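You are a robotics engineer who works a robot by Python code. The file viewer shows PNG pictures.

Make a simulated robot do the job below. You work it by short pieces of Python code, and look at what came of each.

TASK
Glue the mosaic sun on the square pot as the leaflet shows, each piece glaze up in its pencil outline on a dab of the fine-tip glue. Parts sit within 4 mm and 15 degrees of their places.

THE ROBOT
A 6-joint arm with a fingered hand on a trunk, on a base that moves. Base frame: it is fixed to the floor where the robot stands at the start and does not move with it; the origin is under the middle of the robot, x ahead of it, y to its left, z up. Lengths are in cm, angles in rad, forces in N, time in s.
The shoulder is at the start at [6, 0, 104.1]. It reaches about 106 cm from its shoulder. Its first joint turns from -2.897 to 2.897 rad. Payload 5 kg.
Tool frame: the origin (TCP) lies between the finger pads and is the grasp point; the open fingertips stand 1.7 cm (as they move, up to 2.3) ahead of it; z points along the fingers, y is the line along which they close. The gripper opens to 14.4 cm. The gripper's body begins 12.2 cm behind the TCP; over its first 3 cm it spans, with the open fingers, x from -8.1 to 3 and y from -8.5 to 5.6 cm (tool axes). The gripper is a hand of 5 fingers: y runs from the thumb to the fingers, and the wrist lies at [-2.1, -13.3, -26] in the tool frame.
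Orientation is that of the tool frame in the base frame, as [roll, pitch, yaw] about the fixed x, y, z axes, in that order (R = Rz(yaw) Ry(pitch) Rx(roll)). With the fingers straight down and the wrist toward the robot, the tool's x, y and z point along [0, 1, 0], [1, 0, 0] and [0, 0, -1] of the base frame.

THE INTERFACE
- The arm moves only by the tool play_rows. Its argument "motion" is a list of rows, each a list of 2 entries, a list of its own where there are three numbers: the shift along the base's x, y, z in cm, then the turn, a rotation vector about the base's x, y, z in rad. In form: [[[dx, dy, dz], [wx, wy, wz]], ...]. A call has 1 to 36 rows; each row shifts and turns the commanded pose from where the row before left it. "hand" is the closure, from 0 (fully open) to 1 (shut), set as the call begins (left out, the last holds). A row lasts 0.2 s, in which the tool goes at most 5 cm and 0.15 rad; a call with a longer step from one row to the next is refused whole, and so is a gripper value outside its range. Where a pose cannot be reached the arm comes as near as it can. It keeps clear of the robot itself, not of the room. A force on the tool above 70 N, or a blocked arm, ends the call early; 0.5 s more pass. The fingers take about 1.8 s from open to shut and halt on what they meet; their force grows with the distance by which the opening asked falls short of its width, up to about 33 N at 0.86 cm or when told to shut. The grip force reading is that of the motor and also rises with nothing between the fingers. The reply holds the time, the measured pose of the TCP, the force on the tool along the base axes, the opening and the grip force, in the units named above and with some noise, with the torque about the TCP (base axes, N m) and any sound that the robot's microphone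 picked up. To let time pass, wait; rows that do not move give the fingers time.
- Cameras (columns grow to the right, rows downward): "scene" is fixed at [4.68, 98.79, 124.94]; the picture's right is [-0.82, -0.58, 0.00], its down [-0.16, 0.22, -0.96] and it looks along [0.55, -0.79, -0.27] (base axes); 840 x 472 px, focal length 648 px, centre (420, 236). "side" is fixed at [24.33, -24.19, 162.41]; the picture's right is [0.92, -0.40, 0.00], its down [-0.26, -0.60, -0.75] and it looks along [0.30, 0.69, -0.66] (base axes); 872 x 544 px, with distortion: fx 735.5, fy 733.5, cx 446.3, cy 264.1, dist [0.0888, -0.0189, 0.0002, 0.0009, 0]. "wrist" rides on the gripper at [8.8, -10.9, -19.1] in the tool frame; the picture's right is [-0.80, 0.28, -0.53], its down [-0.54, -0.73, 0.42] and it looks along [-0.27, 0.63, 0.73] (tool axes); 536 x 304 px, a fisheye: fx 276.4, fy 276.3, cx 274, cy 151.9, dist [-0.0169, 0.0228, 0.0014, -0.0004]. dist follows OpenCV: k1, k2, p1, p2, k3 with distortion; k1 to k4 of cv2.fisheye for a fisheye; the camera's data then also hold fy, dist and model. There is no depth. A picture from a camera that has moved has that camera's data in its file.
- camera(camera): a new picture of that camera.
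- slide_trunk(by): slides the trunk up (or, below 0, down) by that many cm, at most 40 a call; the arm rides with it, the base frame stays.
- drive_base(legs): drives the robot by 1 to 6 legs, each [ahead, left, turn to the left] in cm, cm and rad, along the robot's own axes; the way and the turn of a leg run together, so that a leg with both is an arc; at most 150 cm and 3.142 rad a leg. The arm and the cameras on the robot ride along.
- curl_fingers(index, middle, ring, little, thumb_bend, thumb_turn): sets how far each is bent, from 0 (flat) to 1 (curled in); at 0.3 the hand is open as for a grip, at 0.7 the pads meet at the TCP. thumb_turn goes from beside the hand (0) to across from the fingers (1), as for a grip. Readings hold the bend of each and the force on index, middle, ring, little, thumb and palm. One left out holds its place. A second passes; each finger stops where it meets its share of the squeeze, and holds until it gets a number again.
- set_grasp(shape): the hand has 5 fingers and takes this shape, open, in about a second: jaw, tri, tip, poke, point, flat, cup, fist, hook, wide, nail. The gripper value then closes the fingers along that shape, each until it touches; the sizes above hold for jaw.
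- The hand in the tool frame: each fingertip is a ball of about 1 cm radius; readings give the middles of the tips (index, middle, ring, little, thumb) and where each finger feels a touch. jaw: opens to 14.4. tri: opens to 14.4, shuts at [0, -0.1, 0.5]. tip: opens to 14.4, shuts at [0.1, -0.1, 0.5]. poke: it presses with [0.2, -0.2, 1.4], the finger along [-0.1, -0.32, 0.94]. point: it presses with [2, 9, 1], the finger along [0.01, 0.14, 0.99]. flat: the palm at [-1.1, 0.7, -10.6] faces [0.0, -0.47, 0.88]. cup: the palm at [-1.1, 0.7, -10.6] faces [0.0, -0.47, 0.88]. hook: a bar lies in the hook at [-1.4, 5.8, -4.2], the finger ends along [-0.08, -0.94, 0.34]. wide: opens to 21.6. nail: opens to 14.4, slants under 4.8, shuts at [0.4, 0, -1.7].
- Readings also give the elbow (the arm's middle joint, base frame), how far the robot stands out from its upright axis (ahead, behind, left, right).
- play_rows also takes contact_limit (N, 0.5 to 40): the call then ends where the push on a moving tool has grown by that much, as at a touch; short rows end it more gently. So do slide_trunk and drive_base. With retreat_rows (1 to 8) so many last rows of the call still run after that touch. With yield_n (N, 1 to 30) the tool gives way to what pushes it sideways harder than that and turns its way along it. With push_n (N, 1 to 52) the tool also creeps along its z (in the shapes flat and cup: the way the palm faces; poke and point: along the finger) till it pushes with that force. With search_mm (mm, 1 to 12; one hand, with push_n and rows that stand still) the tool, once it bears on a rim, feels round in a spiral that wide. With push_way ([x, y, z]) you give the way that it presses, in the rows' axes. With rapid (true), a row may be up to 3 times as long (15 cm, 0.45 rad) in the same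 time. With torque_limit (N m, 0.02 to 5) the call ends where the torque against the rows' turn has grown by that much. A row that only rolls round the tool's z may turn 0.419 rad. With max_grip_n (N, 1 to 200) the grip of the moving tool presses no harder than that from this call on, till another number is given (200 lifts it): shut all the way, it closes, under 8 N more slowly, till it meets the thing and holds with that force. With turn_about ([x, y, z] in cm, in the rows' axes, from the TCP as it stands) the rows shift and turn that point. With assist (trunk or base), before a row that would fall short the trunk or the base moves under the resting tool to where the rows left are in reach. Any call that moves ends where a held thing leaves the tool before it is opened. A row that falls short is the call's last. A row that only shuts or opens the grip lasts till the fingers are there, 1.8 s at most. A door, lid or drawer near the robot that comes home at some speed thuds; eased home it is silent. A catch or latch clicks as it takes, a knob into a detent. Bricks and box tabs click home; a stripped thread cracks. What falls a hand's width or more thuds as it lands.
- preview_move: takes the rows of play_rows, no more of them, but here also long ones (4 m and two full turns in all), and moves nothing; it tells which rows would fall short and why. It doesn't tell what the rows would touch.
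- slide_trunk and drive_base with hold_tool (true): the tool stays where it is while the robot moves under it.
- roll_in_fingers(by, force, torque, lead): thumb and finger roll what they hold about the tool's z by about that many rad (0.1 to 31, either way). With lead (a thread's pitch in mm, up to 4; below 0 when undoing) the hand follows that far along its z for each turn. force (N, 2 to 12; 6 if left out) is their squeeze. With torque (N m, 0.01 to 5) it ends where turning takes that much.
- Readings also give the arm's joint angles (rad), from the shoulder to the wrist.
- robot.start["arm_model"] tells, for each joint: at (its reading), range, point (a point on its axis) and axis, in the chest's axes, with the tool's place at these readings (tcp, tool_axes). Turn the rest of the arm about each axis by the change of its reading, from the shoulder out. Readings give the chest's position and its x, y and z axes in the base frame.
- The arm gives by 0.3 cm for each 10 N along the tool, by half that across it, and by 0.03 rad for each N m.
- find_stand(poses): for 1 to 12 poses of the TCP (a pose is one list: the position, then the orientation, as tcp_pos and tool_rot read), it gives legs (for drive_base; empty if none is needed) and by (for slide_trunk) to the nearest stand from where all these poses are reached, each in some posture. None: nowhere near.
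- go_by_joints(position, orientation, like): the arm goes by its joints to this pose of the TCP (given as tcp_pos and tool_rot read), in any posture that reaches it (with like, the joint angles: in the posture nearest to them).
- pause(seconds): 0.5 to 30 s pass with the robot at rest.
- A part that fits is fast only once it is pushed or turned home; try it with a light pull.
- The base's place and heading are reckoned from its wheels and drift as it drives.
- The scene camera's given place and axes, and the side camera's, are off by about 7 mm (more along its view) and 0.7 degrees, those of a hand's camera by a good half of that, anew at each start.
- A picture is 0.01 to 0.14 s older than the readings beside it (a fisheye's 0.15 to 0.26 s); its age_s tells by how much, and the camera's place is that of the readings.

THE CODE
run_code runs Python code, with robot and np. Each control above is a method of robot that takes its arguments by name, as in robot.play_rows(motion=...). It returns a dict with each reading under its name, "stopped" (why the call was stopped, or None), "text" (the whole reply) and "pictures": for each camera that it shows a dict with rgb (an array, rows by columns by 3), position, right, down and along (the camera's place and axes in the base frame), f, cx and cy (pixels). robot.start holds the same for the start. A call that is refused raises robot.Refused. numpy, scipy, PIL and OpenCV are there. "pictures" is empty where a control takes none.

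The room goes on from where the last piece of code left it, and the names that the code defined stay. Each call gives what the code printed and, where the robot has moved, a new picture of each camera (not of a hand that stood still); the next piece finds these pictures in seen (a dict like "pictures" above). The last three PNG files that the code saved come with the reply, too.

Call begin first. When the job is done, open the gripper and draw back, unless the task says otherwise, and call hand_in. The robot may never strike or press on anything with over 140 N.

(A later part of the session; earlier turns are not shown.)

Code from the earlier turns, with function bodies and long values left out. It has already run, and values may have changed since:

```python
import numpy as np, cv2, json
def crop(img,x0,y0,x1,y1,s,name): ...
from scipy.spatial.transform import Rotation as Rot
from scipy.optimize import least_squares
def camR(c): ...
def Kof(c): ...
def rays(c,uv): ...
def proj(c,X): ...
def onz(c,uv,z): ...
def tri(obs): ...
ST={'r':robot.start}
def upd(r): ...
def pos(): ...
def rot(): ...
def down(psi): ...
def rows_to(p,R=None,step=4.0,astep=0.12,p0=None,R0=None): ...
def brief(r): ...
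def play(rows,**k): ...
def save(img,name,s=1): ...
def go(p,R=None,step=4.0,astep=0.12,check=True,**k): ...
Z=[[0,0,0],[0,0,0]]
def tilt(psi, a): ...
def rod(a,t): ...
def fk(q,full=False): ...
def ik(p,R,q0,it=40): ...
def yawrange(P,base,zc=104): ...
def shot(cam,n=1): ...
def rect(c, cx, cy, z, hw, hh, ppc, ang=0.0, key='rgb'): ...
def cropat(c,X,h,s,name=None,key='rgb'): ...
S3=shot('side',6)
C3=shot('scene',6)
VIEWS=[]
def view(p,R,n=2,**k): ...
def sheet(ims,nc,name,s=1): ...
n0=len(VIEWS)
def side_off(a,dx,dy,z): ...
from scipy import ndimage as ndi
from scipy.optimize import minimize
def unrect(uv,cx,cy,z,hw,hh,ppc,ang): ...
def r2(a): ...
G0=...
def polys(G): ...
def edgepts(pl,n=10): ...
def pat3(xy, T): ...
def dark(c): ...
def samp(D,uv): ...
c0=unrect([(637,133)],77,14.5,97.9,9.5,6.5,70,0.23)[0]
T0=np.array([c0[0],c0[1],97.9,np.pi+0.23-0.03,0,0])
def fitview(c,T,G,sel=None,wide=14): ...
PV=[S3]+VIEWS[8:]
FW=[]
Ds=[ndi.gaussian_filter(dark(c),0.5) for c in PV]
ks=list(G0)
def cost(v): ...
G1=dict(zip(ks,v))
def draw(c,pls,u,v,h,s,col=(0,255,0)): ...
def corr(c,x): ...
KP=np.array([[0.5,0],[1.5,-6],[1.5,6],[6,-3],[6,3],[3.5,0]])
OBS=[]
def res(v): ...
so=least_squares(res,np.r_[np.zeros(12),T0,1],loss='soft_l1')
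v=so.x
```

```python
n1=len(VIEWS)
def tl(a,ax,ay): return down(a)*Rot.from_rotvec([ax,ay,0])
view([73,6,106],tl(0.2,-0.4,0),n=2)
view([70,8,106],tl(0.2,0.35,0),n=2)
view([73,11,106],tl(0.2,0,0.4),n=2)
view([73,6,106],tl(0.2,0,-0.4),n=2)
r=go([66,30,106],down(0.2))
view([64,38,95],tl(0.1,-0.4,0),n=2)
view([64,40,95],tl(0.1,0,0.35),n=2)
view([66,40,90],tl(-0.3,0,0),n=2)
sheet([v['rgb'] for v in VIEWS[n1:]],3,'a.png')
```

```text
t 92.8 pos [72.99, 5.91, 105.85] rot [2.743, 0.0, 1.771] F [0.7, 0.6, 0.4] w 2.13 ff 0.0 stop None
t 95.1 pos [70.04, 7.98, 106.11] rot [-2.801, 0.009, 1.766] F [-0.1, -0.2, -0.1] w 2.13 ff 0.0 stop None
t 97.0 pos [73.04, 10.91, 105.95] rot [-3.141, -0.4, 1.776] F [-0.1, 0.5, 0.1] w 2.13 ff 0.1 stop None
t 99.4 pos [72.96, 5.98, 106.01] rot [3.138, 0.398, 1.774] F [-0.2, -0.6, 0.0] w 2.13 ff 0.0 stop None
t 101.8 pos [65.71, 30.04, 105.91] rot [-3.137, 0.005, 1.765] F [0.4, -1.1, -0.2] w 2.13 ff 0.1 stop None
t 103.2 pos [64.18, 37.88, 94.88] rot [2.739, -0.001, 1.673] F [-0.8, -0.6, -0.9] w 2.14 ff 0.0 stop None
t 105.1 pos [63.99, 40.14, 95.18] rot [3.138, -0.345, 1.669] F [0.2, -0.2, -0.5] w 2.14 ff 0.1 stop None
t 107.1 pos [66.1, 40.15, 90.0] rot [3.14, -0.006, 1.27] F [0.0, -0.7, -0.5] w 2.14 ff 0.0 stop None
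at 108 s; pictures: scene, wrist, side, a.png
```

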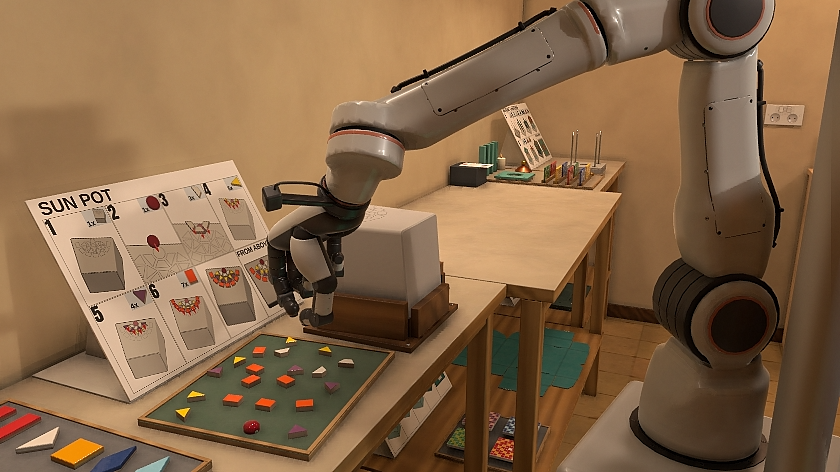

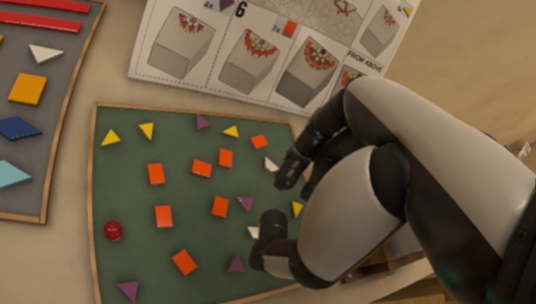

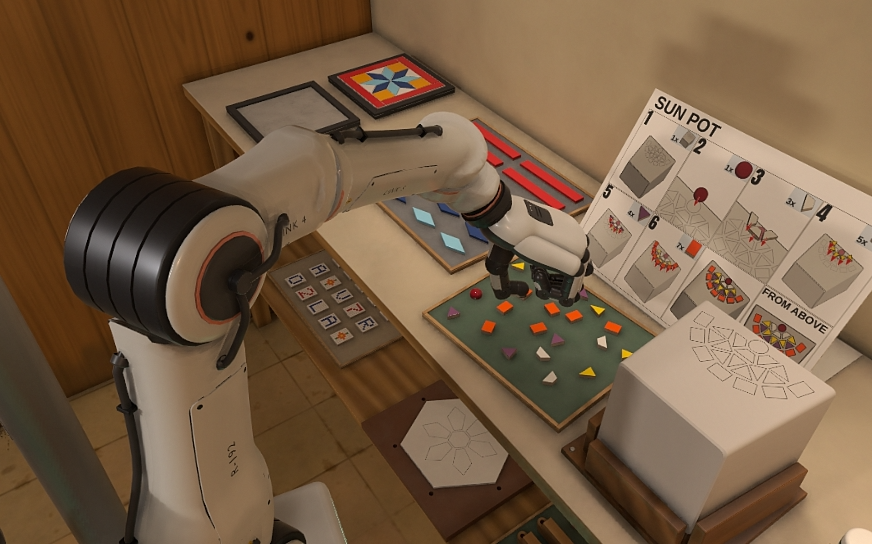

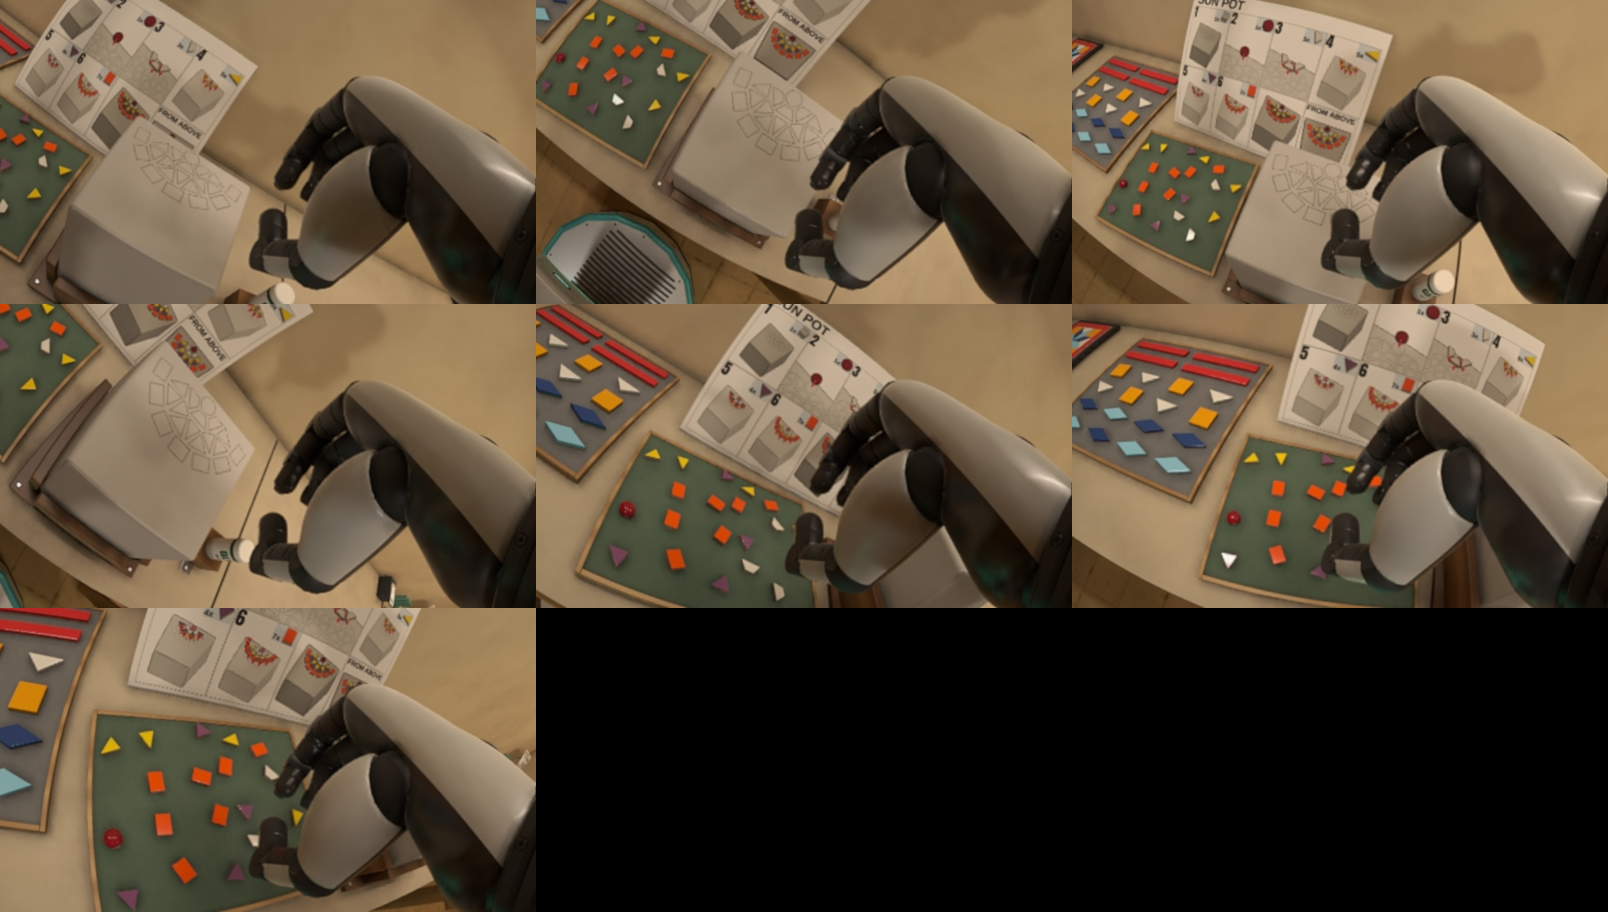

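```python
# rough tile centres from the first rectified side picture
TI={'Ya':(143,232),'Yb':(318,168),'Yc':(765,153),'Yd':(1115,312),'Ye':(1063,590),
'Oa':(349,390),'Ob':(365,580),'Oc':(426,777),'Od':(568,362),'Oe':(701,306),'Of':(632,552),'Og':(923,201),
'Pa':(602,115),'Pb':(772,538),'Pc':(655,825),'Pd':(192,862),'Wa':(960,345),'Wb':(797,688),'Wc':(950,787),'Ra':(158,638)}
TP0={k:unrect([uv],69,42.5,80.9,16,13.5,40,0.3)[0] for k,uv in TI.items()}
def cmap(c,kind):
    f=c.get('fl',c['rgb']).astype(np.float32);R,G,B=f[...,0],f[...,1],f[...,2]
    if kind=='O': return np.clip(R-1.3*G,0,None)*(R>1.5*G)
    if kind=='Y': return np.clip(G-1.3*B-15,0,None)*(R>G*1.02)*(R<1.6*G)*(G>1.9*B)
def blobs(c,kind):
    m=cmap(c,kind);lab,n=ndi.label(m>(45 if kind=='O' else 45));o=[]
    for i,sl in enumerate(ndi.find_objects(lab)):
        k=lab==i+1
        if k.sum()<12: continue
        pk=np.percentile(m[k],85);kk=ndi.binary_dilation(k,iterations=2)
        w=np.clip((m/pk-0.3)/0.4,0,1)*kk;yy,xx=np.nonzero(w);ww=w[yy,xx]
        o.append(((xx*ww).sum()/ww.sum(),(yy*ww).sum()/ww.sum(),ww.sum()))
    return np.array(o).reshape(-1,3)
names=[k for k in TI if k[0] in 'OY']
ALL=[('s',S3),('c',C3)]+[('w',w) for w in VIEWS]
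TO=[]
for vi,(ty,c) in enumerate(ALL):
    B={k:blobs(c,k) for k in 'OY'}
    pr={k:proj(c,TP0[k])[0] for k in names}
    cand=[B[k[0]][:,:2]-pr[k] for k in names if len(B[k[0]])]
    if not cand: continue
    cand=np.vstack(cand);cand=cand[np.linalg.norm(cand,axis=1)<22]
    if len(cand)<3: continue
    cnt=[(np.linalg.norm(cand-x,axis=1)<3).sum() for x in cand];off=cand[np.argmax(cnt)]
    for k in names:
        b=B[k[0]]
        if not len(b): continue
        d=np.linalg.norm(b[:,:2]-pr[k]-off,axis=1);j=d.argmin()
        q=proj(c,TP0[k]+np.array([[0,0,0],[.1,0,0],[0,.1,0]]));ar=abs(np.cross(q[1]-q[0],q[2]-q[0]))*100*(3.4 if k[0]=='O' else 1.85)
        if d[j]<6 and 0.72<b[j,2]/ar<1.3 and 4<b[j,0] and 4<b[j,1]<c['rgb'].shape[0]-5: TO.append((vi,names.index(k),b[j,:2],b[j,2]/ar))
print(len(TO),np.median([t[3] for t in TO]))
PO=[(0,OBS[0])]+[(2+8+i,OBS[1+i]) for i in range(8)]
for i in (16,17,19):
    f,x,s=fitview(VIEWS[i],T0,G1,wide=20);print(i,x,s);PO.append((2+i,f(KP)))
def resB(v,split=False):
    xs={'w':v[:6],'s':v[6:12],'c':v[12:18]};T=v[18:24];sc=v[24];zt=v[25];xy=v[26:].reshape(-1,2)
    cs=[corr(c,xs[t]) for t,c in ALL];X=pat3(KP*sc,T)
    a=[(proj(cs[i],X)-o) for i,o in PO]
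    b=[]
    for vi in range(len(ALL)):
        tt=[t for t in TO if t[0]==vi]
        b.append(proj(cs[vi],np.c_[xy[[t[1] for t in tt]],np.full(len(tt),zt)])-np.array([t[2] for t in tt]) if tt else np.zeros((0,2)))
    if split: return a,b
    return np.concatenate([np.vstack(a).ravel(),np.vstack(b).ravel(),v[:3]*0.3,v[3:6]*10,v[6:9]*0.15,v[9:12]*8,v[12:15]*0.15,v[15:18]*8])
v0=np.r_[np.zeros(18),T0,1,80.9,np.array([TP0[k][:2] for k in names]).ravel()]
so=least_squares(resB,v0,loss='soft_l1',f_scale=0.5);v=so.x
print('w',v[:6],'s',v[6:12],'c',v[12:18],'pat',v[18:26],sep='\n')
a,b=resB(v,True)
for (i,o),e in zip(PO,a): print('pat',i,e.mean(0),e.std(0))
for i,e in enumerate(b):
    if len(e): print('til',i,len(e),e.mean(0),e.std(0))
```

```text
213 0.9778453753726656
16 [ 23.959 -27.511 -45.391   3.757  48.585  -7.535   1.156   0.527] 0.1645059
17 [ 1.037  7.446  0.407 -0.973  0.346  0.943  0.088 -0.355] 0.076837
19 [ 4.486  7.49  -0.093 -1.621  0.722  1.253  0.007 -0.349] 0.08129782
w
[ 0.117  0.203 -0.387  0.001  0.    -0.   ]
s
[ 0.486 -0.263  0.083 -0.006 -0.005 -0.002]
c
[-0.182  0.014  0.717  0.011 -0.    -0.01 ]
pat
[80.152 15.07  99.058  3.351 -0.002  0.     0.974 81.571]
pat 0 [ 0.011 -0.009] [0.107 0.072]
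pat 10 [-0.987  0.588] [0.111 0.148]
pat 11 [ 0.261 -0.076] [0.102 0.137]
pat 12 [0.078 0.15 ] [0.148 0.093]
pat 13 [-0.214 -0.423] [0.083 0.057]
pat 14 [ 0.905 -0.144] [0.134 0.121]
pat 15 [-0.884 -0.349] [0.097 0.093]
pat 16 [-0.053 -0.691] [0.061 0.096]
pat 17 [ 1.02  -0.405] [0.131 0.073]
pat 18 [-20.056  28.361] [17.75   2.637]
pat 19 [0.484 0.429] [0.144 0.056]
pat 21 [0.163 0.543] [0.113 0.178]
til 0 11 [-0.005  0.006] [0.068 0.057]
til 1 12 [-0.003  0.006] [0.152 0.159]
til 2 9 [ 0.07 -0.18] [0.054 0.053]
til 3 9 [ 0.719 -0.096] [0.159 0.136]
til 4 5 [-0.468 -0.02 ] [0.105 0.189]
til 5 3 [-0.204  0.218] [0.233 0.705]
til 6 11 [ 0.653 -0.4  ] [0.093 0.066]
til 7 11 [-0.577 -0.313] [0.108 0.176]
til 8 10 [-0.302 -0.019] [0.291 0.138]
til 9 11 [0.254 0.42 ] [0.132 0.219]
til 11 4 [ 0.05  -0.145] [0.344 0.25 ]
til 12 4 [-0.448  0.37 ] [0.133 0.316]
til 13 10 [-0.187 -0.108] [0.059 0.07 ]
til 14 10 [ 0.016 -0.109] [0.096 0.082]
til 15 8 [-0.389 -0.079] [0.06  0.068]
til 16 12 [-0.101 -0.23 ] [0.143 0.061]
til 17 10 [ 1.016 -0.189] [0.096 0.069]
til 18 5 [-0.132 -0.478] [0.078 0.063]
til 19 12 [0.222 0.332] [0.074 0.112]
til 20 12 [-0.075  0.665] [0.071 0.102]
til 21 4 [0.023 0.702] [0.178 0.104]
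til 22 10 [-0.196  0.533] [0.099 0.091]
til 23 9 [-0.697 -0.219] [0.251 0.117]
til 24 11 [0.258 0.097] [0.124 0.103]
at 108 s; pictures: none, as the robot has not moved
```

```python
PO=[p for p in PO if p[0]!=18]
so=least_squares(resB,v,loss='soft_l1',f_scale=0.5);v=so.x;VB=v.copy()
XW,XS,XC,TP,SC,ZT=v[:6],v[6:12],v[12:18],v[18:24],v[24],v[25]
print(XW,XS,XC,TP,SC,ZT)
G={k:(a*SC if k[0]!='d' else a) for k,a in G1.items()};print({k:round(float(a),3) for k,a in G.items()})
a,b=resB(v,True)
def cal(c):
    m=c.get('model');return corr(c,XW if m=='fisheye' else XS if m=='radial' else XC)
def shiftpx(c,e):
    d=dict(c);d['cx']=c['cx']-e[0];d['cy']=c['cy']-e[1];return d
# hand mask from all views
stack=np.array([w['rgb'].mean(2) for w in VIEWS]);hm=np.zeros((304,536),np.uint8)
cv2.fillPoly(hm,[np.array([(268,185),(275,150),(310,105),(345,70),(400,70),(536,160),(536,304),(270,304),(244,270),(246,240),(255,205),(285,200)])],1)
TV=[]
for i,(ty,c) in enumerate(ALL):
    if len(b[i])>=8 and (i<10 or i>21 or i==0): TV.append(shiftpx(cal(c),b[i].mean(0)))
RP=(69,42.5,ZT,16,13.5,45,0.3)
def fused(TV,RP):
    ims=[];ws=[]
    for c in TV:
        d=dict(c);d['m']=(1-hm).astype(np.float32) if c.get('model')=='fisheye' else np.ones(c['rgb'].shape[:2],np.float32)
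        im=rect(d,*RP,key='fl');m=rect(d,*RP,key='m')>0.95
        im[~m]=np.nan;ims.append(im)
    return np.nan_to_num(np.nanmedian(np.array(ims),0))
FU=fused([c for c in TV if c.get('model')],RP)
save(np.clip(FU*1.3,0,255).astype(np.uint8),'a.png')
```

```text
[ 0.066  0.257 -0.358  0.001  0.001 -0.   ] [ 0.409 -0.07   0.079 -0.004 -0.005 -0.002] [-0.164  0.061  0.715  0.011 -0.    -0.01 ] [80.158 15.066 98.964  3.35  -0.     0.002] 0.9759518633122937 81.52127246719348
{'rr': 1.039, 'w0': 1.333, 'w1': 2.567, 'wa': 0.527, 'wb': 1.214, 'y0': 3.135, 'y1': 5.258, 'yb': 0.859, 'p0': 3.533, 'p1': 5.326, 'pb': 1.166, 'o0': 5.785, 'o1': 7.369, 'ob': 1.072, 'dO': 0.449, 'dY': 0.628, 'dW': 1.047}
at 108 s; pictures: a.png
```

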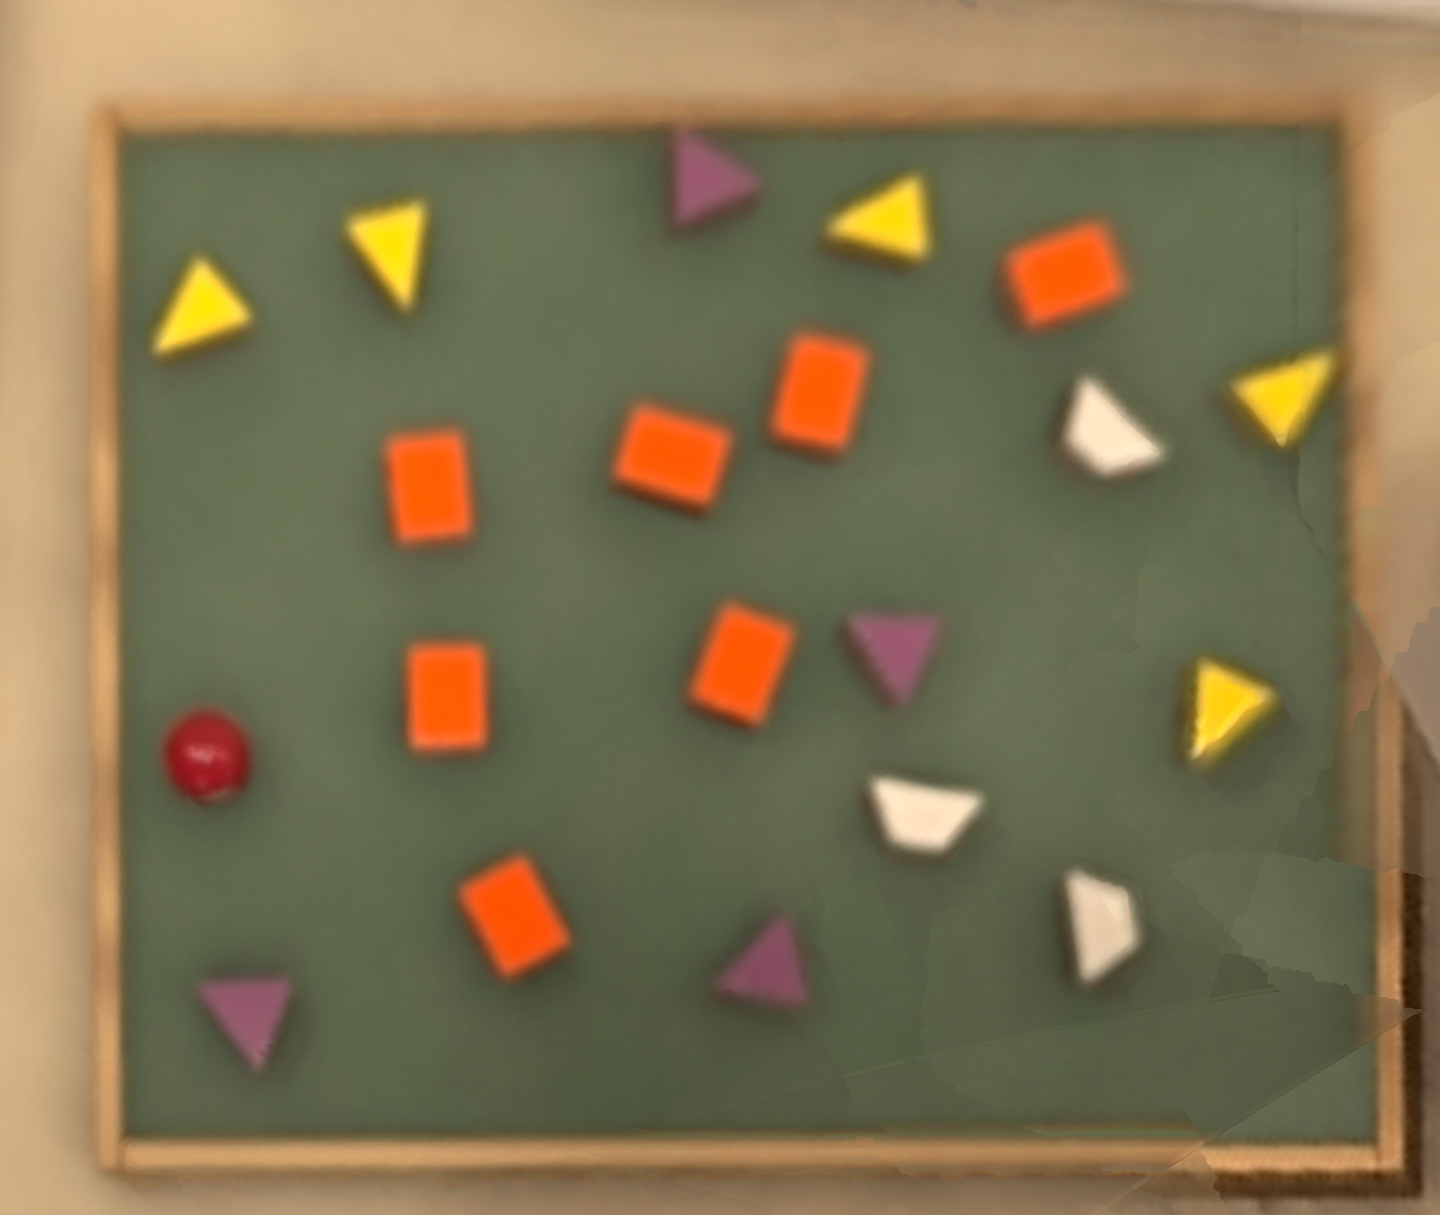

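```python
def centroid(p):
    q=np.roll(p,-1,0);cr=p[:,0]*q[:,1]-p[:,1]*q[:,0];return ((p+q)*cr[:,None]).sum(0)/(3*cr.sum())
PL=polys(G)
base={'R':PL['R0'],'W':PL['W1'],'Y':PL['Y2'],'P':PL['P1']@r2(0.5*G['dY']).T,'O':PL['O3']}
RAD={k:centroid(p)[0] for k,p in base.items()}
SH={k:p-centroid(p) for k,p in base.items()}
ANG={'R0':0}
ANG.update({'W%d'%i:(i-1)*G['dW'] for i in range(3)});ANG.update({'Y%d'%i:(i-2)*G['dY'] for i in range(5)})
ANG.update({'P%d'%i:(i-1.5)*G['dY'] for i in range(4)});ANG.update({'O%d'%i:(i-3)*G['dO'] for i in range(7)})
def wrap(a): return (a+np.pi)%(2*np.pi)-np.pi
TP[4:]=0;ZP=TP[2]
TG={k:np.r_[pat3([centroid(PL[k])],TP)[0][:2],wrap(TP[3]+ANG[k])] for k in PL}
def sdf(p,Q):
    e=np.roll(p,-1,0)-p;n=np.c_[e[:,1],-e[:,0]];n/=np.linalg.norm(n,axis=1)[:,None]
    return (Q[:,None,:]*n[None]).sum(2)-(p*n).sum(1)[None]
from scipy.special import ndtr
def soft(p,Q,sg,grow=0): return ndtr((grow-sdf(p,Q))/sg).prod(1) if len(p)<10 else ndtr((grow-sdf(p,Q).max(1))/sg)
def feat(f,kind):
    f=f.astype(np.float32);R,G_,B=f[...,0],f[...,1],f[...,2]
    return {'O':R-1.4*G_,'Y':G_+0.3*R-1.9*B,'P':B+0.25*R-1.08*G_,'W':B,'R':R-1.5*G_}[kind]
def fit_top(im,RP,kind,xy0,yaws,shape=None,rad=2.0):
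    H,Wd=im.shape[:2];vv,uu=np.mgrid[0:H:3,0:Wd:3];Q=unrect(np.c_[uu.ravel()+.5,vv.ravel()+.5],*RP)[:,:2]
    k=np.linalg.norm(Q-xy0,axis=1)<rad;Q=Q[k];y=feat(im,kind)[::3,::3].ravel()[k];p=SH[kind] if shape is None else shape
    def rs(x):
        m=soft(p,(Q-x[:2])@r2(x[2]),abs(x[4])+0.02,x[3]);A=np.c_[m,np.ones(len(m))]
        return A@np.linalg.lstsq(A,y,rcond=None)[0]-y
    o=[]
    for a in yaws:
        s=least_squares(rs,[xy0[0],xy0[1],a,0.03,0.06],x_scale=[.1,.1,.1,.03,.03]);s.x[2]=wrap(s.x[2]);o.append((np.sqrt((s.fun**2).mean())/y.std(),s.x))
    return sorted(o,key=lambda t:t[0])
TI2={'Ya':(200,310),'Yb':(393,243),'Yc':(890,222),'Yd':(1283,395),'Ye':(1222,703),'Oa':(429,487),'Ob':(447,697),'Oc':(515,917),'Od':(672,457),'Oe':(820,392),'Of':(742,665),'Og':(1066,274),
'Pa':(705,180),'Pb':(896,648),'Pc':(768,970),'Pd':(250,1012),'Wa':(1105,432),'Wb':(922,812),'Wc':(1098,925),'Ra':(207,755)}
TS={}
for k,uv in TI2.items():
    xy=unrect([uv],*RP)[0][:2]
    o=fit_top(FU,RP,k[0],xy,np.arange(6)*np.pi/3 if k[0]!='R' else [0])
    TS[k]=o[0][1][:3].copy();print(k,o[0][1],round(np.degrees(o[0][1][2])),[(round(float(e),3),round(np.degrees(x[2]))) for e,x in o])
for k,t in TG.items():print(k,t,round(np.degrees(t[2])))
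print(SH['W'],SH['Y'],SH['P'],SH['O'])
```

```text
Ya [71.9   55.462  2.61  -0.038  0.246] 150 [(0.106, 150), (0.106, 150), (0.265, -27), (0.292, 21), (0.292, 21), (0.315, -85)]
Yb [74.512 51.826 -2.603 -0.024  0.251] -149 [(0.061, -149), (0.061, -149), (0.26, 30), (0.26, 29), (0.304, -18), (0.304, -18)]
Yc [78.306 41.447  2.018 -0.041  0.287] 116 [(0.087, 116), (0.087, 116), (0.087, 116), (0.236, -59), (0.236, -59), (0.27, -17)]
Yd [77.206 31.907 -0.643 -0.053  0.3  ] -37 [(0.145, -37), (0.145, -37), (0.275, 138), (0.275, 138), (0.275, 138), (0.275, 138)]
Ye [70.191 31.171  2.98  -0.058  0.291] 171 [(0.132, 171), (0.132, 171), (0.248, -9), (0.248, -9), (0.281, -65), (0.281, 44)]
Oa [69.634 49.465 -1.167  0.059  0.2  ] -67 [(0.048, -67), (0.048, 113), (0.048, 113), (0.048, -67), (0.048, -67), (0.048, 113)]
Ob [65.304 47.7    1.894  0.052  0.19 ] 109 [(0.05, 109), (0.05, -71), (0.05, 109), (0.05, -71), (0.05, 109), (0.05, -71)]
Oc [61.071 44.832  2.362  0.059  0.186] 135 [(0.046, 135), (0.046, -45), (0.046, 135), (0.046, -45), (0.046, 135), (0.046, -45)]
Od [71.885 44.499  0.009  0.067  0.226] 0 [(0.069, 0), (0.069, -180), (0.069, -180), (0.069, 0), (0.069, -180), (0.069, 0)]
Oe [74.197 41.801 -1.514  0.063  0.227] -87 [(0.07, -87), (0.07, 93), (0.07, 93), (0.07, -87), (0.07, 93), (0.07, -87)]
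Of [67.921 41.665 -1.642  0.054  0.211] -94 [(0.051, -94), (0.051, 86), (0.051, -94), (0.051, 86), (0.051, -94), (0.051, 86)]
Og [78.313 37.372  0.658  0.063  0.247] 38 [(0.073, 38), (0.073, -142), (0.073, -142), (0.073, 38), (0.073, -142), (0.073, 38)]
Pa [78.006 45.612 -0.284  0.015  0.227] -16 [(0.104, -16), (0.104, -16), (0.132, 104), (0.132, 104), (0.137, -136), (0.137, -136)]
Pb [69.293 38.483  2.426  0.007  0.203] 139 [(0.09, 139), (0.09, 139), (0.139, -101), (0.139, -101), (0.149, 19), (0.149, 19)]
Pc [61.672 39.087  1.123  0.008  0.185] 64 [(0.085, 64), (0.085, 64), (0.155, -175), (0.155, -175), (0.157, -56), (0.157, -56)]
Pd [57.322 49.85   2.51   0.027  0.147] 144 [(0.082, 144), (0.082, 144), (0.159, -96), (0.159, -96), (0.169, 23), (0.169, 23)]
Wa [75.249 35.402 -0.482  0.024  0.102] -28 [(0.126, -28), (0.126, -28), (0.426, 152), (0.426, 152), (0.476, -178), (0.478, 125)]
Wb [65.967 36.833  0.127  0.036  0.08 ] 7 [(0.14, 7), (0.14, 7), (0.14, 7), (0.47, -172), (0.51, -144), (0.514, 159)]
Wc [64.818 32.332  2.024  0.027  0.079] 116 [(0.199, 116), (0.199, 116), (0.199, 116), (0.474, -63), (0.503, -91), (0.507, -41)]
Ra [62.479 52.419  0.001 -0.07   0.16 ] 0 [(0.134, 0)]
R0 [80.158 15.066 -2.933] -168
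W0 [78.8   16.577  2.303] 132
W1 [78.171 14.646 -2.933] -168
W2 [79.528 13.135 -1.886] -108
Y0 [78.239 18.396  2.093] 120
Y1 [76.649 16.632  2.722] 156
Y2 [76.398 14.271 -2.933] -168
Y3 [77.584 12.213 -2.305] -132
Y4 [79.753 11.245 -1.676] -96
P0 [76.647 18.233  2.408] 138
P1 [75.456 15.565  3.036] 174
P2 [76.061 12.706 -2.619] -150
P3 [78.231 10.749 -1.991] -114
O0 [77.398 21.036  2.004] 115
O1 [75.081 19.248  2.453] 141
O2 [73.77  16.631  2.901] 166
O3 [73.723 13.705 -2.933] -168
O4 [74.951 11.048 -2.484] -142
O5 [77.21   9.186 -2.035] -117
O6 [80.053  8.49  -1.587] -91
[[-0.698 -0.527]
 [ 0.536 -1.214]
 [ 0.536  1.214]
 [-0.698  0.527]] [[-0.708 -0.859]
 [ 1.415  0.   ]
 [-0.708  0.859]] [[-1.195  0.   ]
 [ 0.598 -1.166]
 [ 0.598  1.166]] [[-0.792 -1.072]
 [ 0.792 -1.072]
 [ 0.792  1.072]
 [-0.792  1.072]]
at 108 s; pictures: none, as the robot has not moved
```

```python
CMD={'p':pos(),'R':rot()}
def sync(): CMD['p']=pos();CMD['R']=rot()
def mv(p=None,R=None,step=3.5,astep=0.12,check=False,quiet=True,tail=0,**k):
    p=CMD['p'] if p is None else np.array(p,float);R=CMD['R'] if R is None else R
    rw=rows_to(p,R,step,astep,CMD['p'],CMD['R'])+[Z]*tail
    if check:
        t=robot.preview_move(motion=rw[:36])['text']
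        if 'would fall short' in t: raise RuntimeError('PREVIEW '+t)
    r=play(rw,**k)
    if r['stopped'] or 'out of reach' in r['text']:
        sync()
        if 'contact_limit' not in k: print(r['text']); raise RuntimeError('stopped')
    else: CMD['p']=p.copy();CMD['R']=R
    if not quiet: brief(r)
    return r
def err(p,R): return np.array(p)-pos(),(R*rot().inv()).as_rotvec()
def fine(p,R,tol=0.04,atol=0.004,n=4,verbose=False,**k):
    for i in range(n):
        e,w=err(p,R)
        if verbose: print('  err',e,w,ST['r']['clock'])
        if np.abs(e).max()<tol and np.abs(w).max()<atol: break
        mv(CMD['p']+e,Rot.from_rotvec(w)*CMD['R'],**k)
    return err(p,R)
sp=unrect([(270,550)],*RP)[0];print(sp)
R_=down(0.3)
mv([sp[0],sp[1],84],R_,check=True,quiet=False)
print(fine([sp[0],sp[1],84],R_,n=6,verbose=True))
mv(CMD['p']+[0,0,-2.5],quiet=False)
print(fine([sp[0],sp[1],81.5],R_,n=6,verbose=True))
print(ST['r']['fingertips'])
c=shot('scene',2);cropat(cal(c),pos(),45,10,'a.png');
```

```text
[67.266 52.431 81.521]
t 109.0 pos [67.35, 52.3, 83.73] rot [-3.13, 0.008, 1.869] F [0.4, -0.2, -0.1] w 2.14 ff 0.0 stop None
  err [-0.084  0.131  0.27 ] [ 0.011 -0.009  0.002] 109.0
  err [ 0.146  0.051 -0.23 ] [-0.006  0.003  0.002] 109.5
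  err [-0.104  0.131  0.02 ] [-0.009  0.001  0.002] 110.6
  err [-0.074  0.081 -0.1  ] [ 0.007  0.002 -0.008] 111.4
  err [ 0.086 -0.119  0.1  ] [ 0.007 -0.     0.001] 111.8
  err [-0.064  0.081 -0.12 ] [-0.005  0.001  0.001] 113.1
(array([ 0.156, -0.239,  0.2  ]), array([-0.005,  0.001,  0.001]))
t 114.2 pos [67.1, 52.71, 81.35] rot [-3.137, 0.0, 1.868] F [0.0, -0.3, -0.2] w 2.14 ff 0.0 stop None
  err [ 0.166 -0.279  0.15 ] [ 0.001 -0.004  0.003] 114.2
  err [-0.174  0.141 -0.03 ] [ 0.001 -0.002  0.003] 114.7
  err [0.046 0.001 0.03 ] [-0.006  0.006  0.004] 115.2
  err [ 0.086 -0.059  0.04 ] [ 0.002 -0.005 -0.009] 115.8
  err [-0.014 -0.079 -0.17 ] [-0.002  0.004 -0.001] 116.2
  err [0.036 0.031 0.21 ] [-0.002  0.002 -0.001] 116.7
(array([ 0.066,  0.031, -0.16 ]), array([ 0.004, -0.007,  0.009]))
[[0.28, 2.02, -1.67], [-1.16, -0.46, -6.72], [-3.59, -1.0, -7.91], [-5.15, -1.13, -8.89], [0.32, -2.2, -1.77]]
at 117 s; pictures: scene, wrist, side, a.png
```

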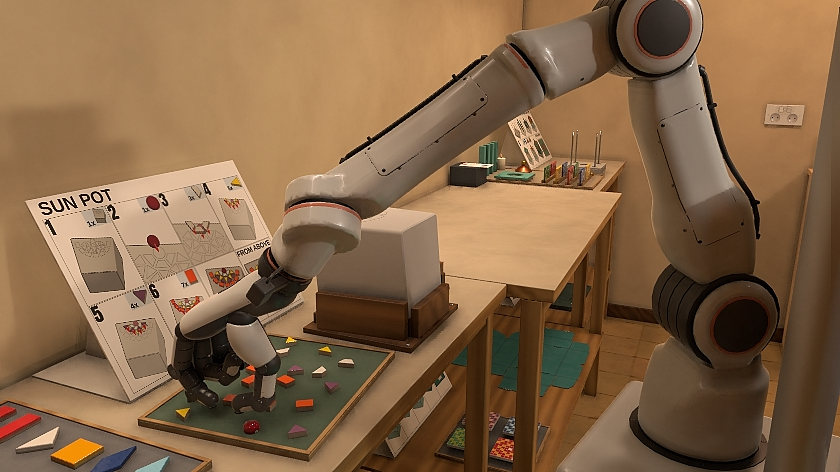

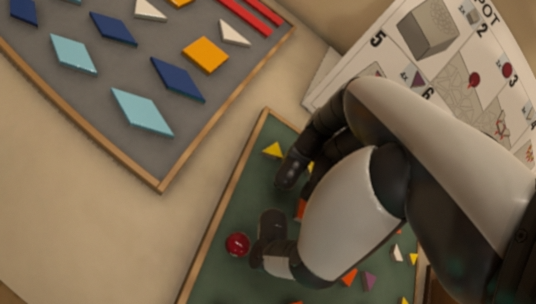

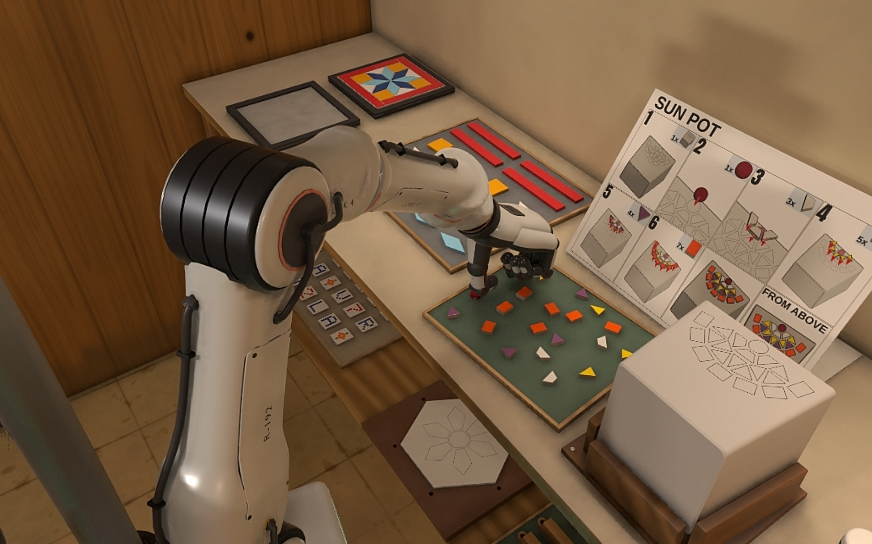

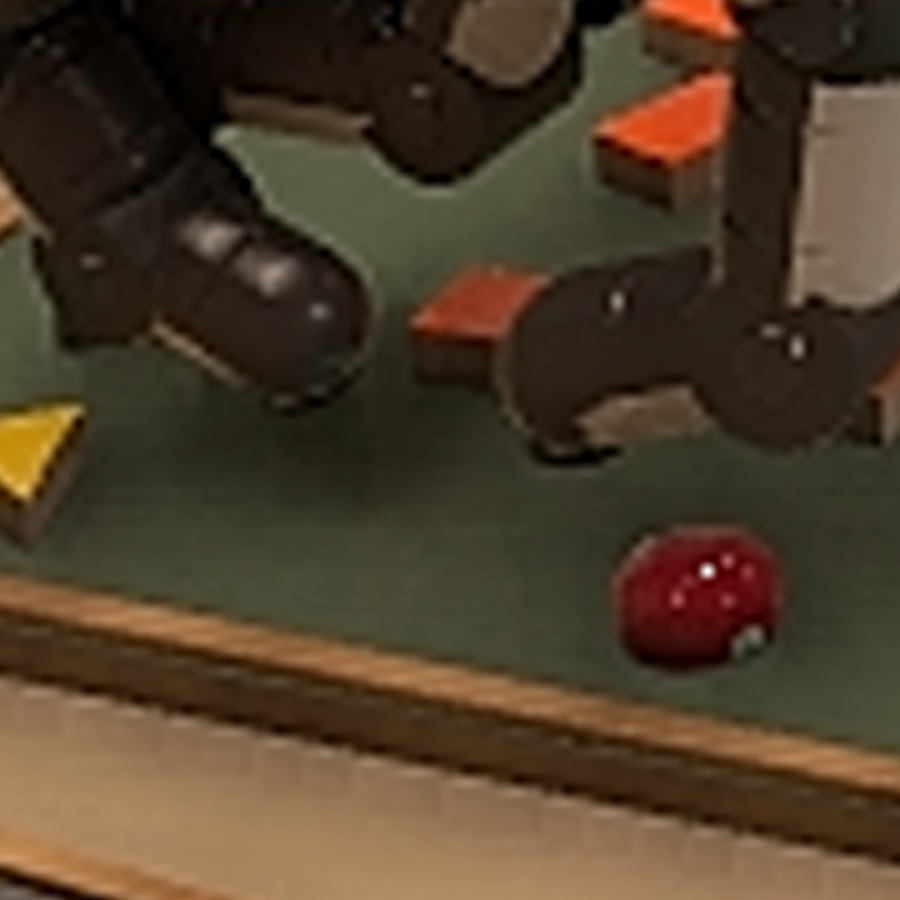

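```python
mv(CMD['p']+[0,0,2.0])
def dev(): return np.r_[pos()-CMD['p'],1000*(rot()*CMD['R'].inv()).as_rotvec()]
def test(d,n=1,tail=0):
    rw=[[(np.array(d)/n).tolist(),[0,0,0]]]*n+[Z]*tail
    t=ST['r']['clock'];r=play(rw);CMD['p']=CMD['p']+d
    print(d,n,tail,dev().round(2),round(r['clock']-t,1),r['joint angles'])
for d,n,t in [([0,0,0],1,0),([0,0,0],3,0),([0,0,-.02],1,0),([0,0,-.02],1,0),([0,0,-.05],1,0),([0,0,-.05],1,0),([0,0,-.1],1,0),([0,0,-.1],1,0),([0,0,-.1],1,3),([0,0,-.1],1,3),([0,0,-.3],3,0),([0,0,-.3],3,0),([0,0,.3],3,0),([0,0,.3],3,0),([.1,0,0],1,0),([.1,0,0],1,0),([.1,0,0],1,0),([-.1,0,0],1,0),([-.1,0,0],1,0),([0,0,0],5,0)]:
    test(np.array(d),n,t)
```

```text
[0 0 0] 1 0 [-0.09 -0.26  0.04 -3.18  6.86 -4.51] 0.2 [-0.726, 0.222, 0.0, 1.918, -0.723, 0.553, 0.744]
[0 0 0] 3 0 [-0.09 -0.26  0.02 -3.18  6.86 -4.51] 0.7 [-0.726, 0.222, 0.0, 1.918, -0.723, 0.553, 0.744]
[ 0.    0.   -0.02] 1 0 [-0.09 -0.26  0.04 -3.18  6.86 -4.51] 0.3 [-0.726, 0.222, 0.0, 1.918, -0.723, 0.553, 0.744]
[ 0.    0.   -0.02] 1 0 [-0.09 -0.26  0.06 -3.18  6.86 -4.51] 0.3 [-0.726, 0.222, 0.0, 1.918, -0.723, 0.553, 0.744]
[ 0.    0.   -0.05] 1 0 [ 0.04 -0.23  0.09 -3.18  6.86 -4.51] 0.4 [-0.724, 0.225, 0.0, 1.916, -0.723, 0.552, 0.742]
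[ 0.    0.   -0.05] 1 0 [ 0.08 -0.25  0.03 -3.18  6.86 -4.51] 0.5 [-0.724, 0.227, 0.0, 1.916, -0.724, 0.55, 0.747]
[ 0.   0.  -0.1] 1 0 [ 0.12 -0.26 -0.06 -3.18  6.86 -4.51] 0.6 [-0.723, 0.229, 0.0, 1.918, -0.726, 0.546, 0.749]
[ 0.   0.  -0.1] 1 0 [-0.06 -0.23 -0.01 -3.18  6.86 -4.51] 0.5 [-0.724, 0.227, 0.0, 1.922, -0.73, 0.543, 0.756]
[ 0.   0.  -0.1] 1 3 [ 0.04 -0.28  0.01 -3.18  6.86 -4.51] 0.9 [-0.723, 0.229, 0.0, 1.923, -0.73, 0.541, 0.757]
[ 0.   0.  -0.1] 1 3 [ 0.06 -0.28 -0.01 -3.18  6.86 -4.51] 0.9 [-0.724, 0.23, 0.0, 1.925, -0.733, 0.539, 0.761]
[ 0.   0.  -0.3] 3 0 [ 0.06 -0.28 -0.18 -5.09  6.28 -4.52] 0.9 [-0.724, 0.237, 0.0, 1.923, -0.74, 0.532, 0.773]
[ 0.   0.  -0.3] 3 0 [ 0.01 -0.13 -0.   -3.18  6.86 -4.51] 0.9 [-0.724, 0.241, 0.0, 1.925, -0.745, 0.527, 0.782]
[0.  0.  0.3] 3 0 [ 0.02 -0.19 -0.07 -3.18  6.86 -4.51] 0.7 [-0.726, 0.237, 0.0, 1.923, -0.742, 0.532, 0.777]
[0.  0.  0.3] 3 0 [ 0.02 -0.07  0.02 -3.18  6.86 -4.51] 0.9 [-0.726, 0.232, 0.0, 1.92, -0.735, 0.541, 0.764]
[0.1 0.  0. ] 1 0 [ 0.14 -0.21 -0.02 -3.18  6.86 -4.51] 0.5 [-0.724, 0.236, 0.0, 1.916, -0.731, 0.541, 0.759]
[0.1 0.  0. ] 1 0 [ 0.04 -0.21 -0.02 -3.18  6.86 -4.51] 0.3 [-0.724, 0.236, 0.0, 1.916, -0.731, 0.539, 0.761]
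[0.1 0.  0. ] 1 0 [ 0.14 -0.25 -0.01 -3.18  6.86 -4.51] 0.7 [-0.721, 0.237, 0.0, 1.915, -0.728, 0.539, 0.754]
[-0.1  0.   0. ] 1 0 [-0.   -0.19 -0.01 -3.18  6.86 -4.51] 0.5 [-0.721, 0.236, 0.0, 1.918, -0.73, 0.538, 0.759]
[-0.1  0.   0. ] 1 0 [ 0.08 -0.16 -0.01 -3.18  6.86 -4.51] 0.5 [-0.723, 0.236, 0.0, 1.916, -0.731, 0.539, 0.759]
[0 0 0] 5 0 [ 0.08 -0.16 -0.02 -3.18  6.86 -4.51] 1.0 [-0.723, 0.236, 0.0, 1.916, -0.731, 0.539, 0.759]
at 130 s; pictures: scene, wrist, side
```

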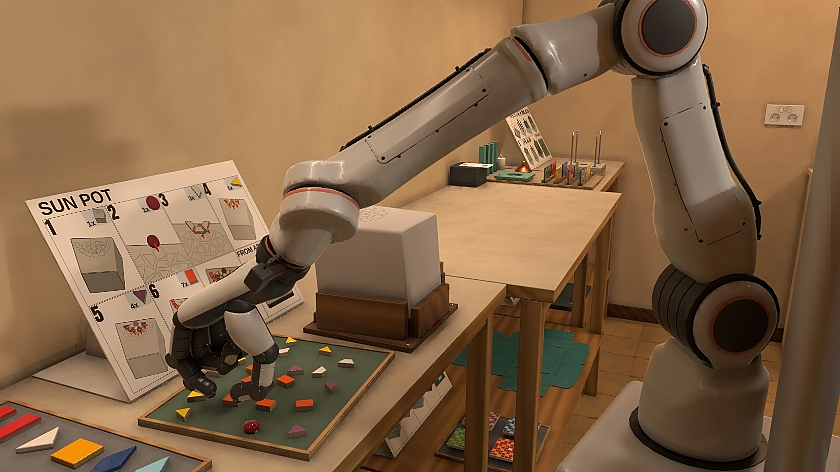

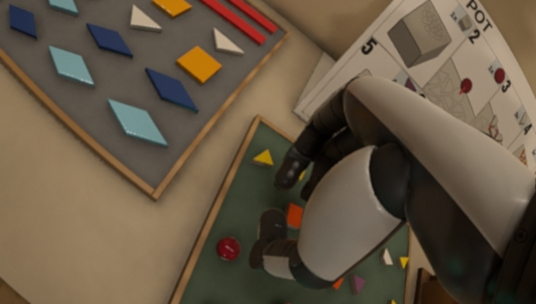

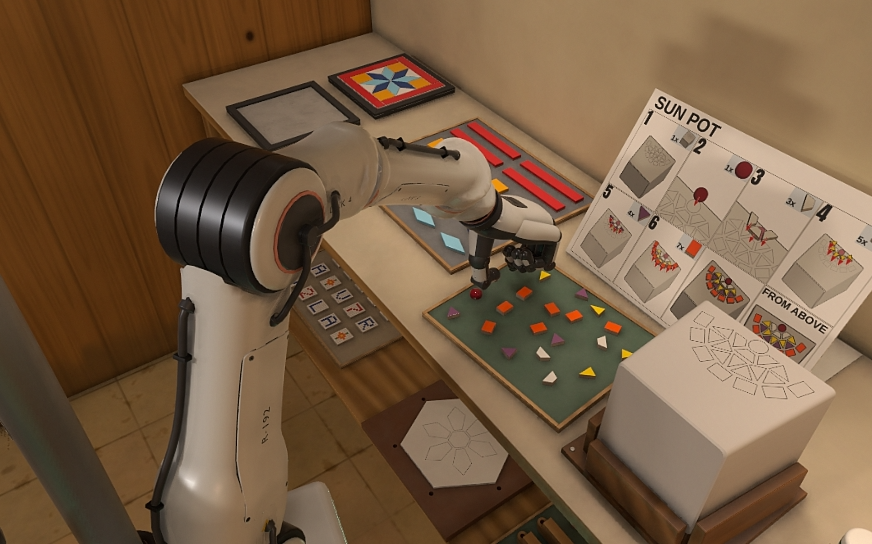

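```python
mv([CMD['p'][0],CMD['p'][1],81.0],step=0.8)
for i in range(24):
    r=mv(CMD['p']+[0,0,-0.05],tail=2)
    print(round(CMD['p'][2],2),r['tcp_pos'],r['force'],r['finger forces'],r['fingertips'][0],r['fingertips'][4],[k for k in r if 'touch' in k or 'mean' in k])
    if max(r['finger forces'])>1.5 or r['force'][2]>3: break
print(r['text'])
```

```text
80.95 [67.4, 52.32, 80.92] [0.8, -0.2, -0.6] [0.1, 0.1, 0.0, 0.0, 0.0, 0.0] [0.28, 2.02, -1.67] [0.32, -2.2, -1.77] ['mean force']
80.9 [67.39, 52.4, 80.81] [-0.1, 0.0, 0.4] [0.1, 0.0, 0.0, 0.0, 0.0, 0.0] [0.28, 2.02, -1.67] [0.32, -2.2, -1.77] ['mean force']
80.85 [67.39, 52.4, 80.82] [0.7, 0.2, 0.5] [0.1, 0.0, 0.0, 0.1, 0.0, 0.0] [0.28, 2.02, -1.67] [0.32, -2.2, -1.77] ['mean force']
80.8 [67.57, 52.44, 80.65] [-0.5, -0.3, -0.6] [0.0, 0.0, 0.1, 0.0, 0.0, 0.0] [0.28, 2.02, -1.67] [0.32, -2.2, -1.77] ['mean force']
80.75 [67.56, 52.43, 80.66] [-0.5, 0.4, -0.3] [0.0, 0.1, 0.1, 0.1, 0.0, 0.0] [0.28, 2.02, -1.67] [0.32, -2.2, -1.77] ['mean force']
80.7 [67.46, 52.32, 80.75] [0.6, 0.3, 0.2] [0.0, 0.1, 0.0, 0.0, 0.1, 0.1] [0.28, 2.02, -1.67] [0.32, -2.2, -1.77] ['mean force']
80.65 [67.46, 52.33, 80.74] [0.5, 0.4, 0.1] [0.0, 0.0, 0.0, 0.0, 0.1, 0.1] [0.28, 2.02, -1.67] [0.32, -2.2, -1.77] ['mean force']
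80.6 [67.46, 52.33, 80.74] [-0.2, 0.1, -0.1] [0.1, 0.0, 0.0, 0.0, 0.0, 0.0] [0.28, 2.02, -1.67] [0.32, -2.2, -1.77] ['mean force']
80.55 [67.48, 52.47, 80.55] [0.4, -0.2, 1.5] [0.0, 0.0, 0.0, 0.0, 0.0, 0.0] [0.28, 2.02, -1.67] [0.32, -2.2, -1.77] ['mean force']
80.5 [67.49, 52.46, 80.56] [-0.1, 0.3, 0.0] [0.1, 0.0, 0.1, 0.0, 0.0, 0.0] [0.28, 2.02, -1.67] [0.32, -2.2, -1.77] ['mean force']
80.45 [67.43, 52.36, 80.42] [0.6, 0.1, 0.4] [0.1, 0.0, 0.0, 0.1, 0.0, 0.0] [0.28, 2.02, -1.67] [0.32, -2.2, -1.77] ['mean force']
80.4 [67.43, 52.36, 80.41] [-0.2, -0.2, -0.6] [0.0, 0.1, 0.1, 0.1, 0.1, 0.0] [0.28, 2.02, -1.67] [0.32, -2.2, -1.77] ['mean force']
80.35 [67.43, 52.36, 80.42] [0.7, -0.1, -0.3] [0.0, 0.0, 0.1, 0.0, 0.0, 0.0] [0.28, 2.02, -1.67] [0.32, -2.2, -1.77] ['mean force']
80.3 [67.45, 52.32, 80.29] [0.4, 0.5, -0.2] [0.0, 0.0, 0.1, 0.0, 0.0, 0.0] [0.28, 2.02, -1.67] [0.32, -2.2, -1.77] ['mean force']
80.25 [67.58, 52.36, 80.32] [-0.3, -0.3, 0.1] [0.0, 0.0, 0.1, 0.0, 0.0, 0.0] [0.28, 2.02, -1.67] [0.32, -2.2, -1.77] ['mean force']
80.2 [67.62, 52.33, 80.27] [-0.5, 1.0, 2.1] [2.3, 0.0, 0.1, 0.0, 0.0, 0.1] [0.44, 2.15, -1.63] [0.32, -2.2, -1.77] ['mean force', 'touch']
clock: 142.6
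tcp_pos: [67.62, 52.33, 80.27]
tool_rot: [-3.135, 0.002, 1.861]
force: [-0.5, 1.0, 2.1]
mean force: [0.16, 0.37, 1.26]
ft_torque: [0.04, -0.02, -0.03]
width: 2.17
finger_force: 0.0
shape: nail
bend: [0.72, 0.93, 0.95, 0.96, 0.48, 1.0]
finger forces: [2.3, 0.0, 0.1, 0.0, 0.0, 0.1]
fingertips: [[0.44, 2.15, -1.63], [-1.16, -0.46, -6.72], [-3.59, -1.0, -7.91], [-5.15, -1.13, -8.89], [0.32, -2.2, -1.77]]
touch: [[0.89, 1.46, -0.62], -, -, -, -]
joint angles: [-0.723, 0.276, 0.0, 1.943, -0.798, 0.476, 0.867]
elbow: [29.28, 23.27, 128.42]
joints allow a turn about the tool's z of: [2.443, -0.175]
trunk travel left (down, up): [-36.0, 23.0]
robot x, y, heading: [13.08, 14.18, -0.006]
stands out: [62.3, 31.9, 44.6, 31.9]
chest position: [13.11, 14.54, 95.05]
chest axes: [[1.0, 0.0004, -0.0007], [-0.0004, 1.0, -0.0014], [0.0007, 0.0014, 1.0]]
at 143 s; pictures: scene, wrist, side
```

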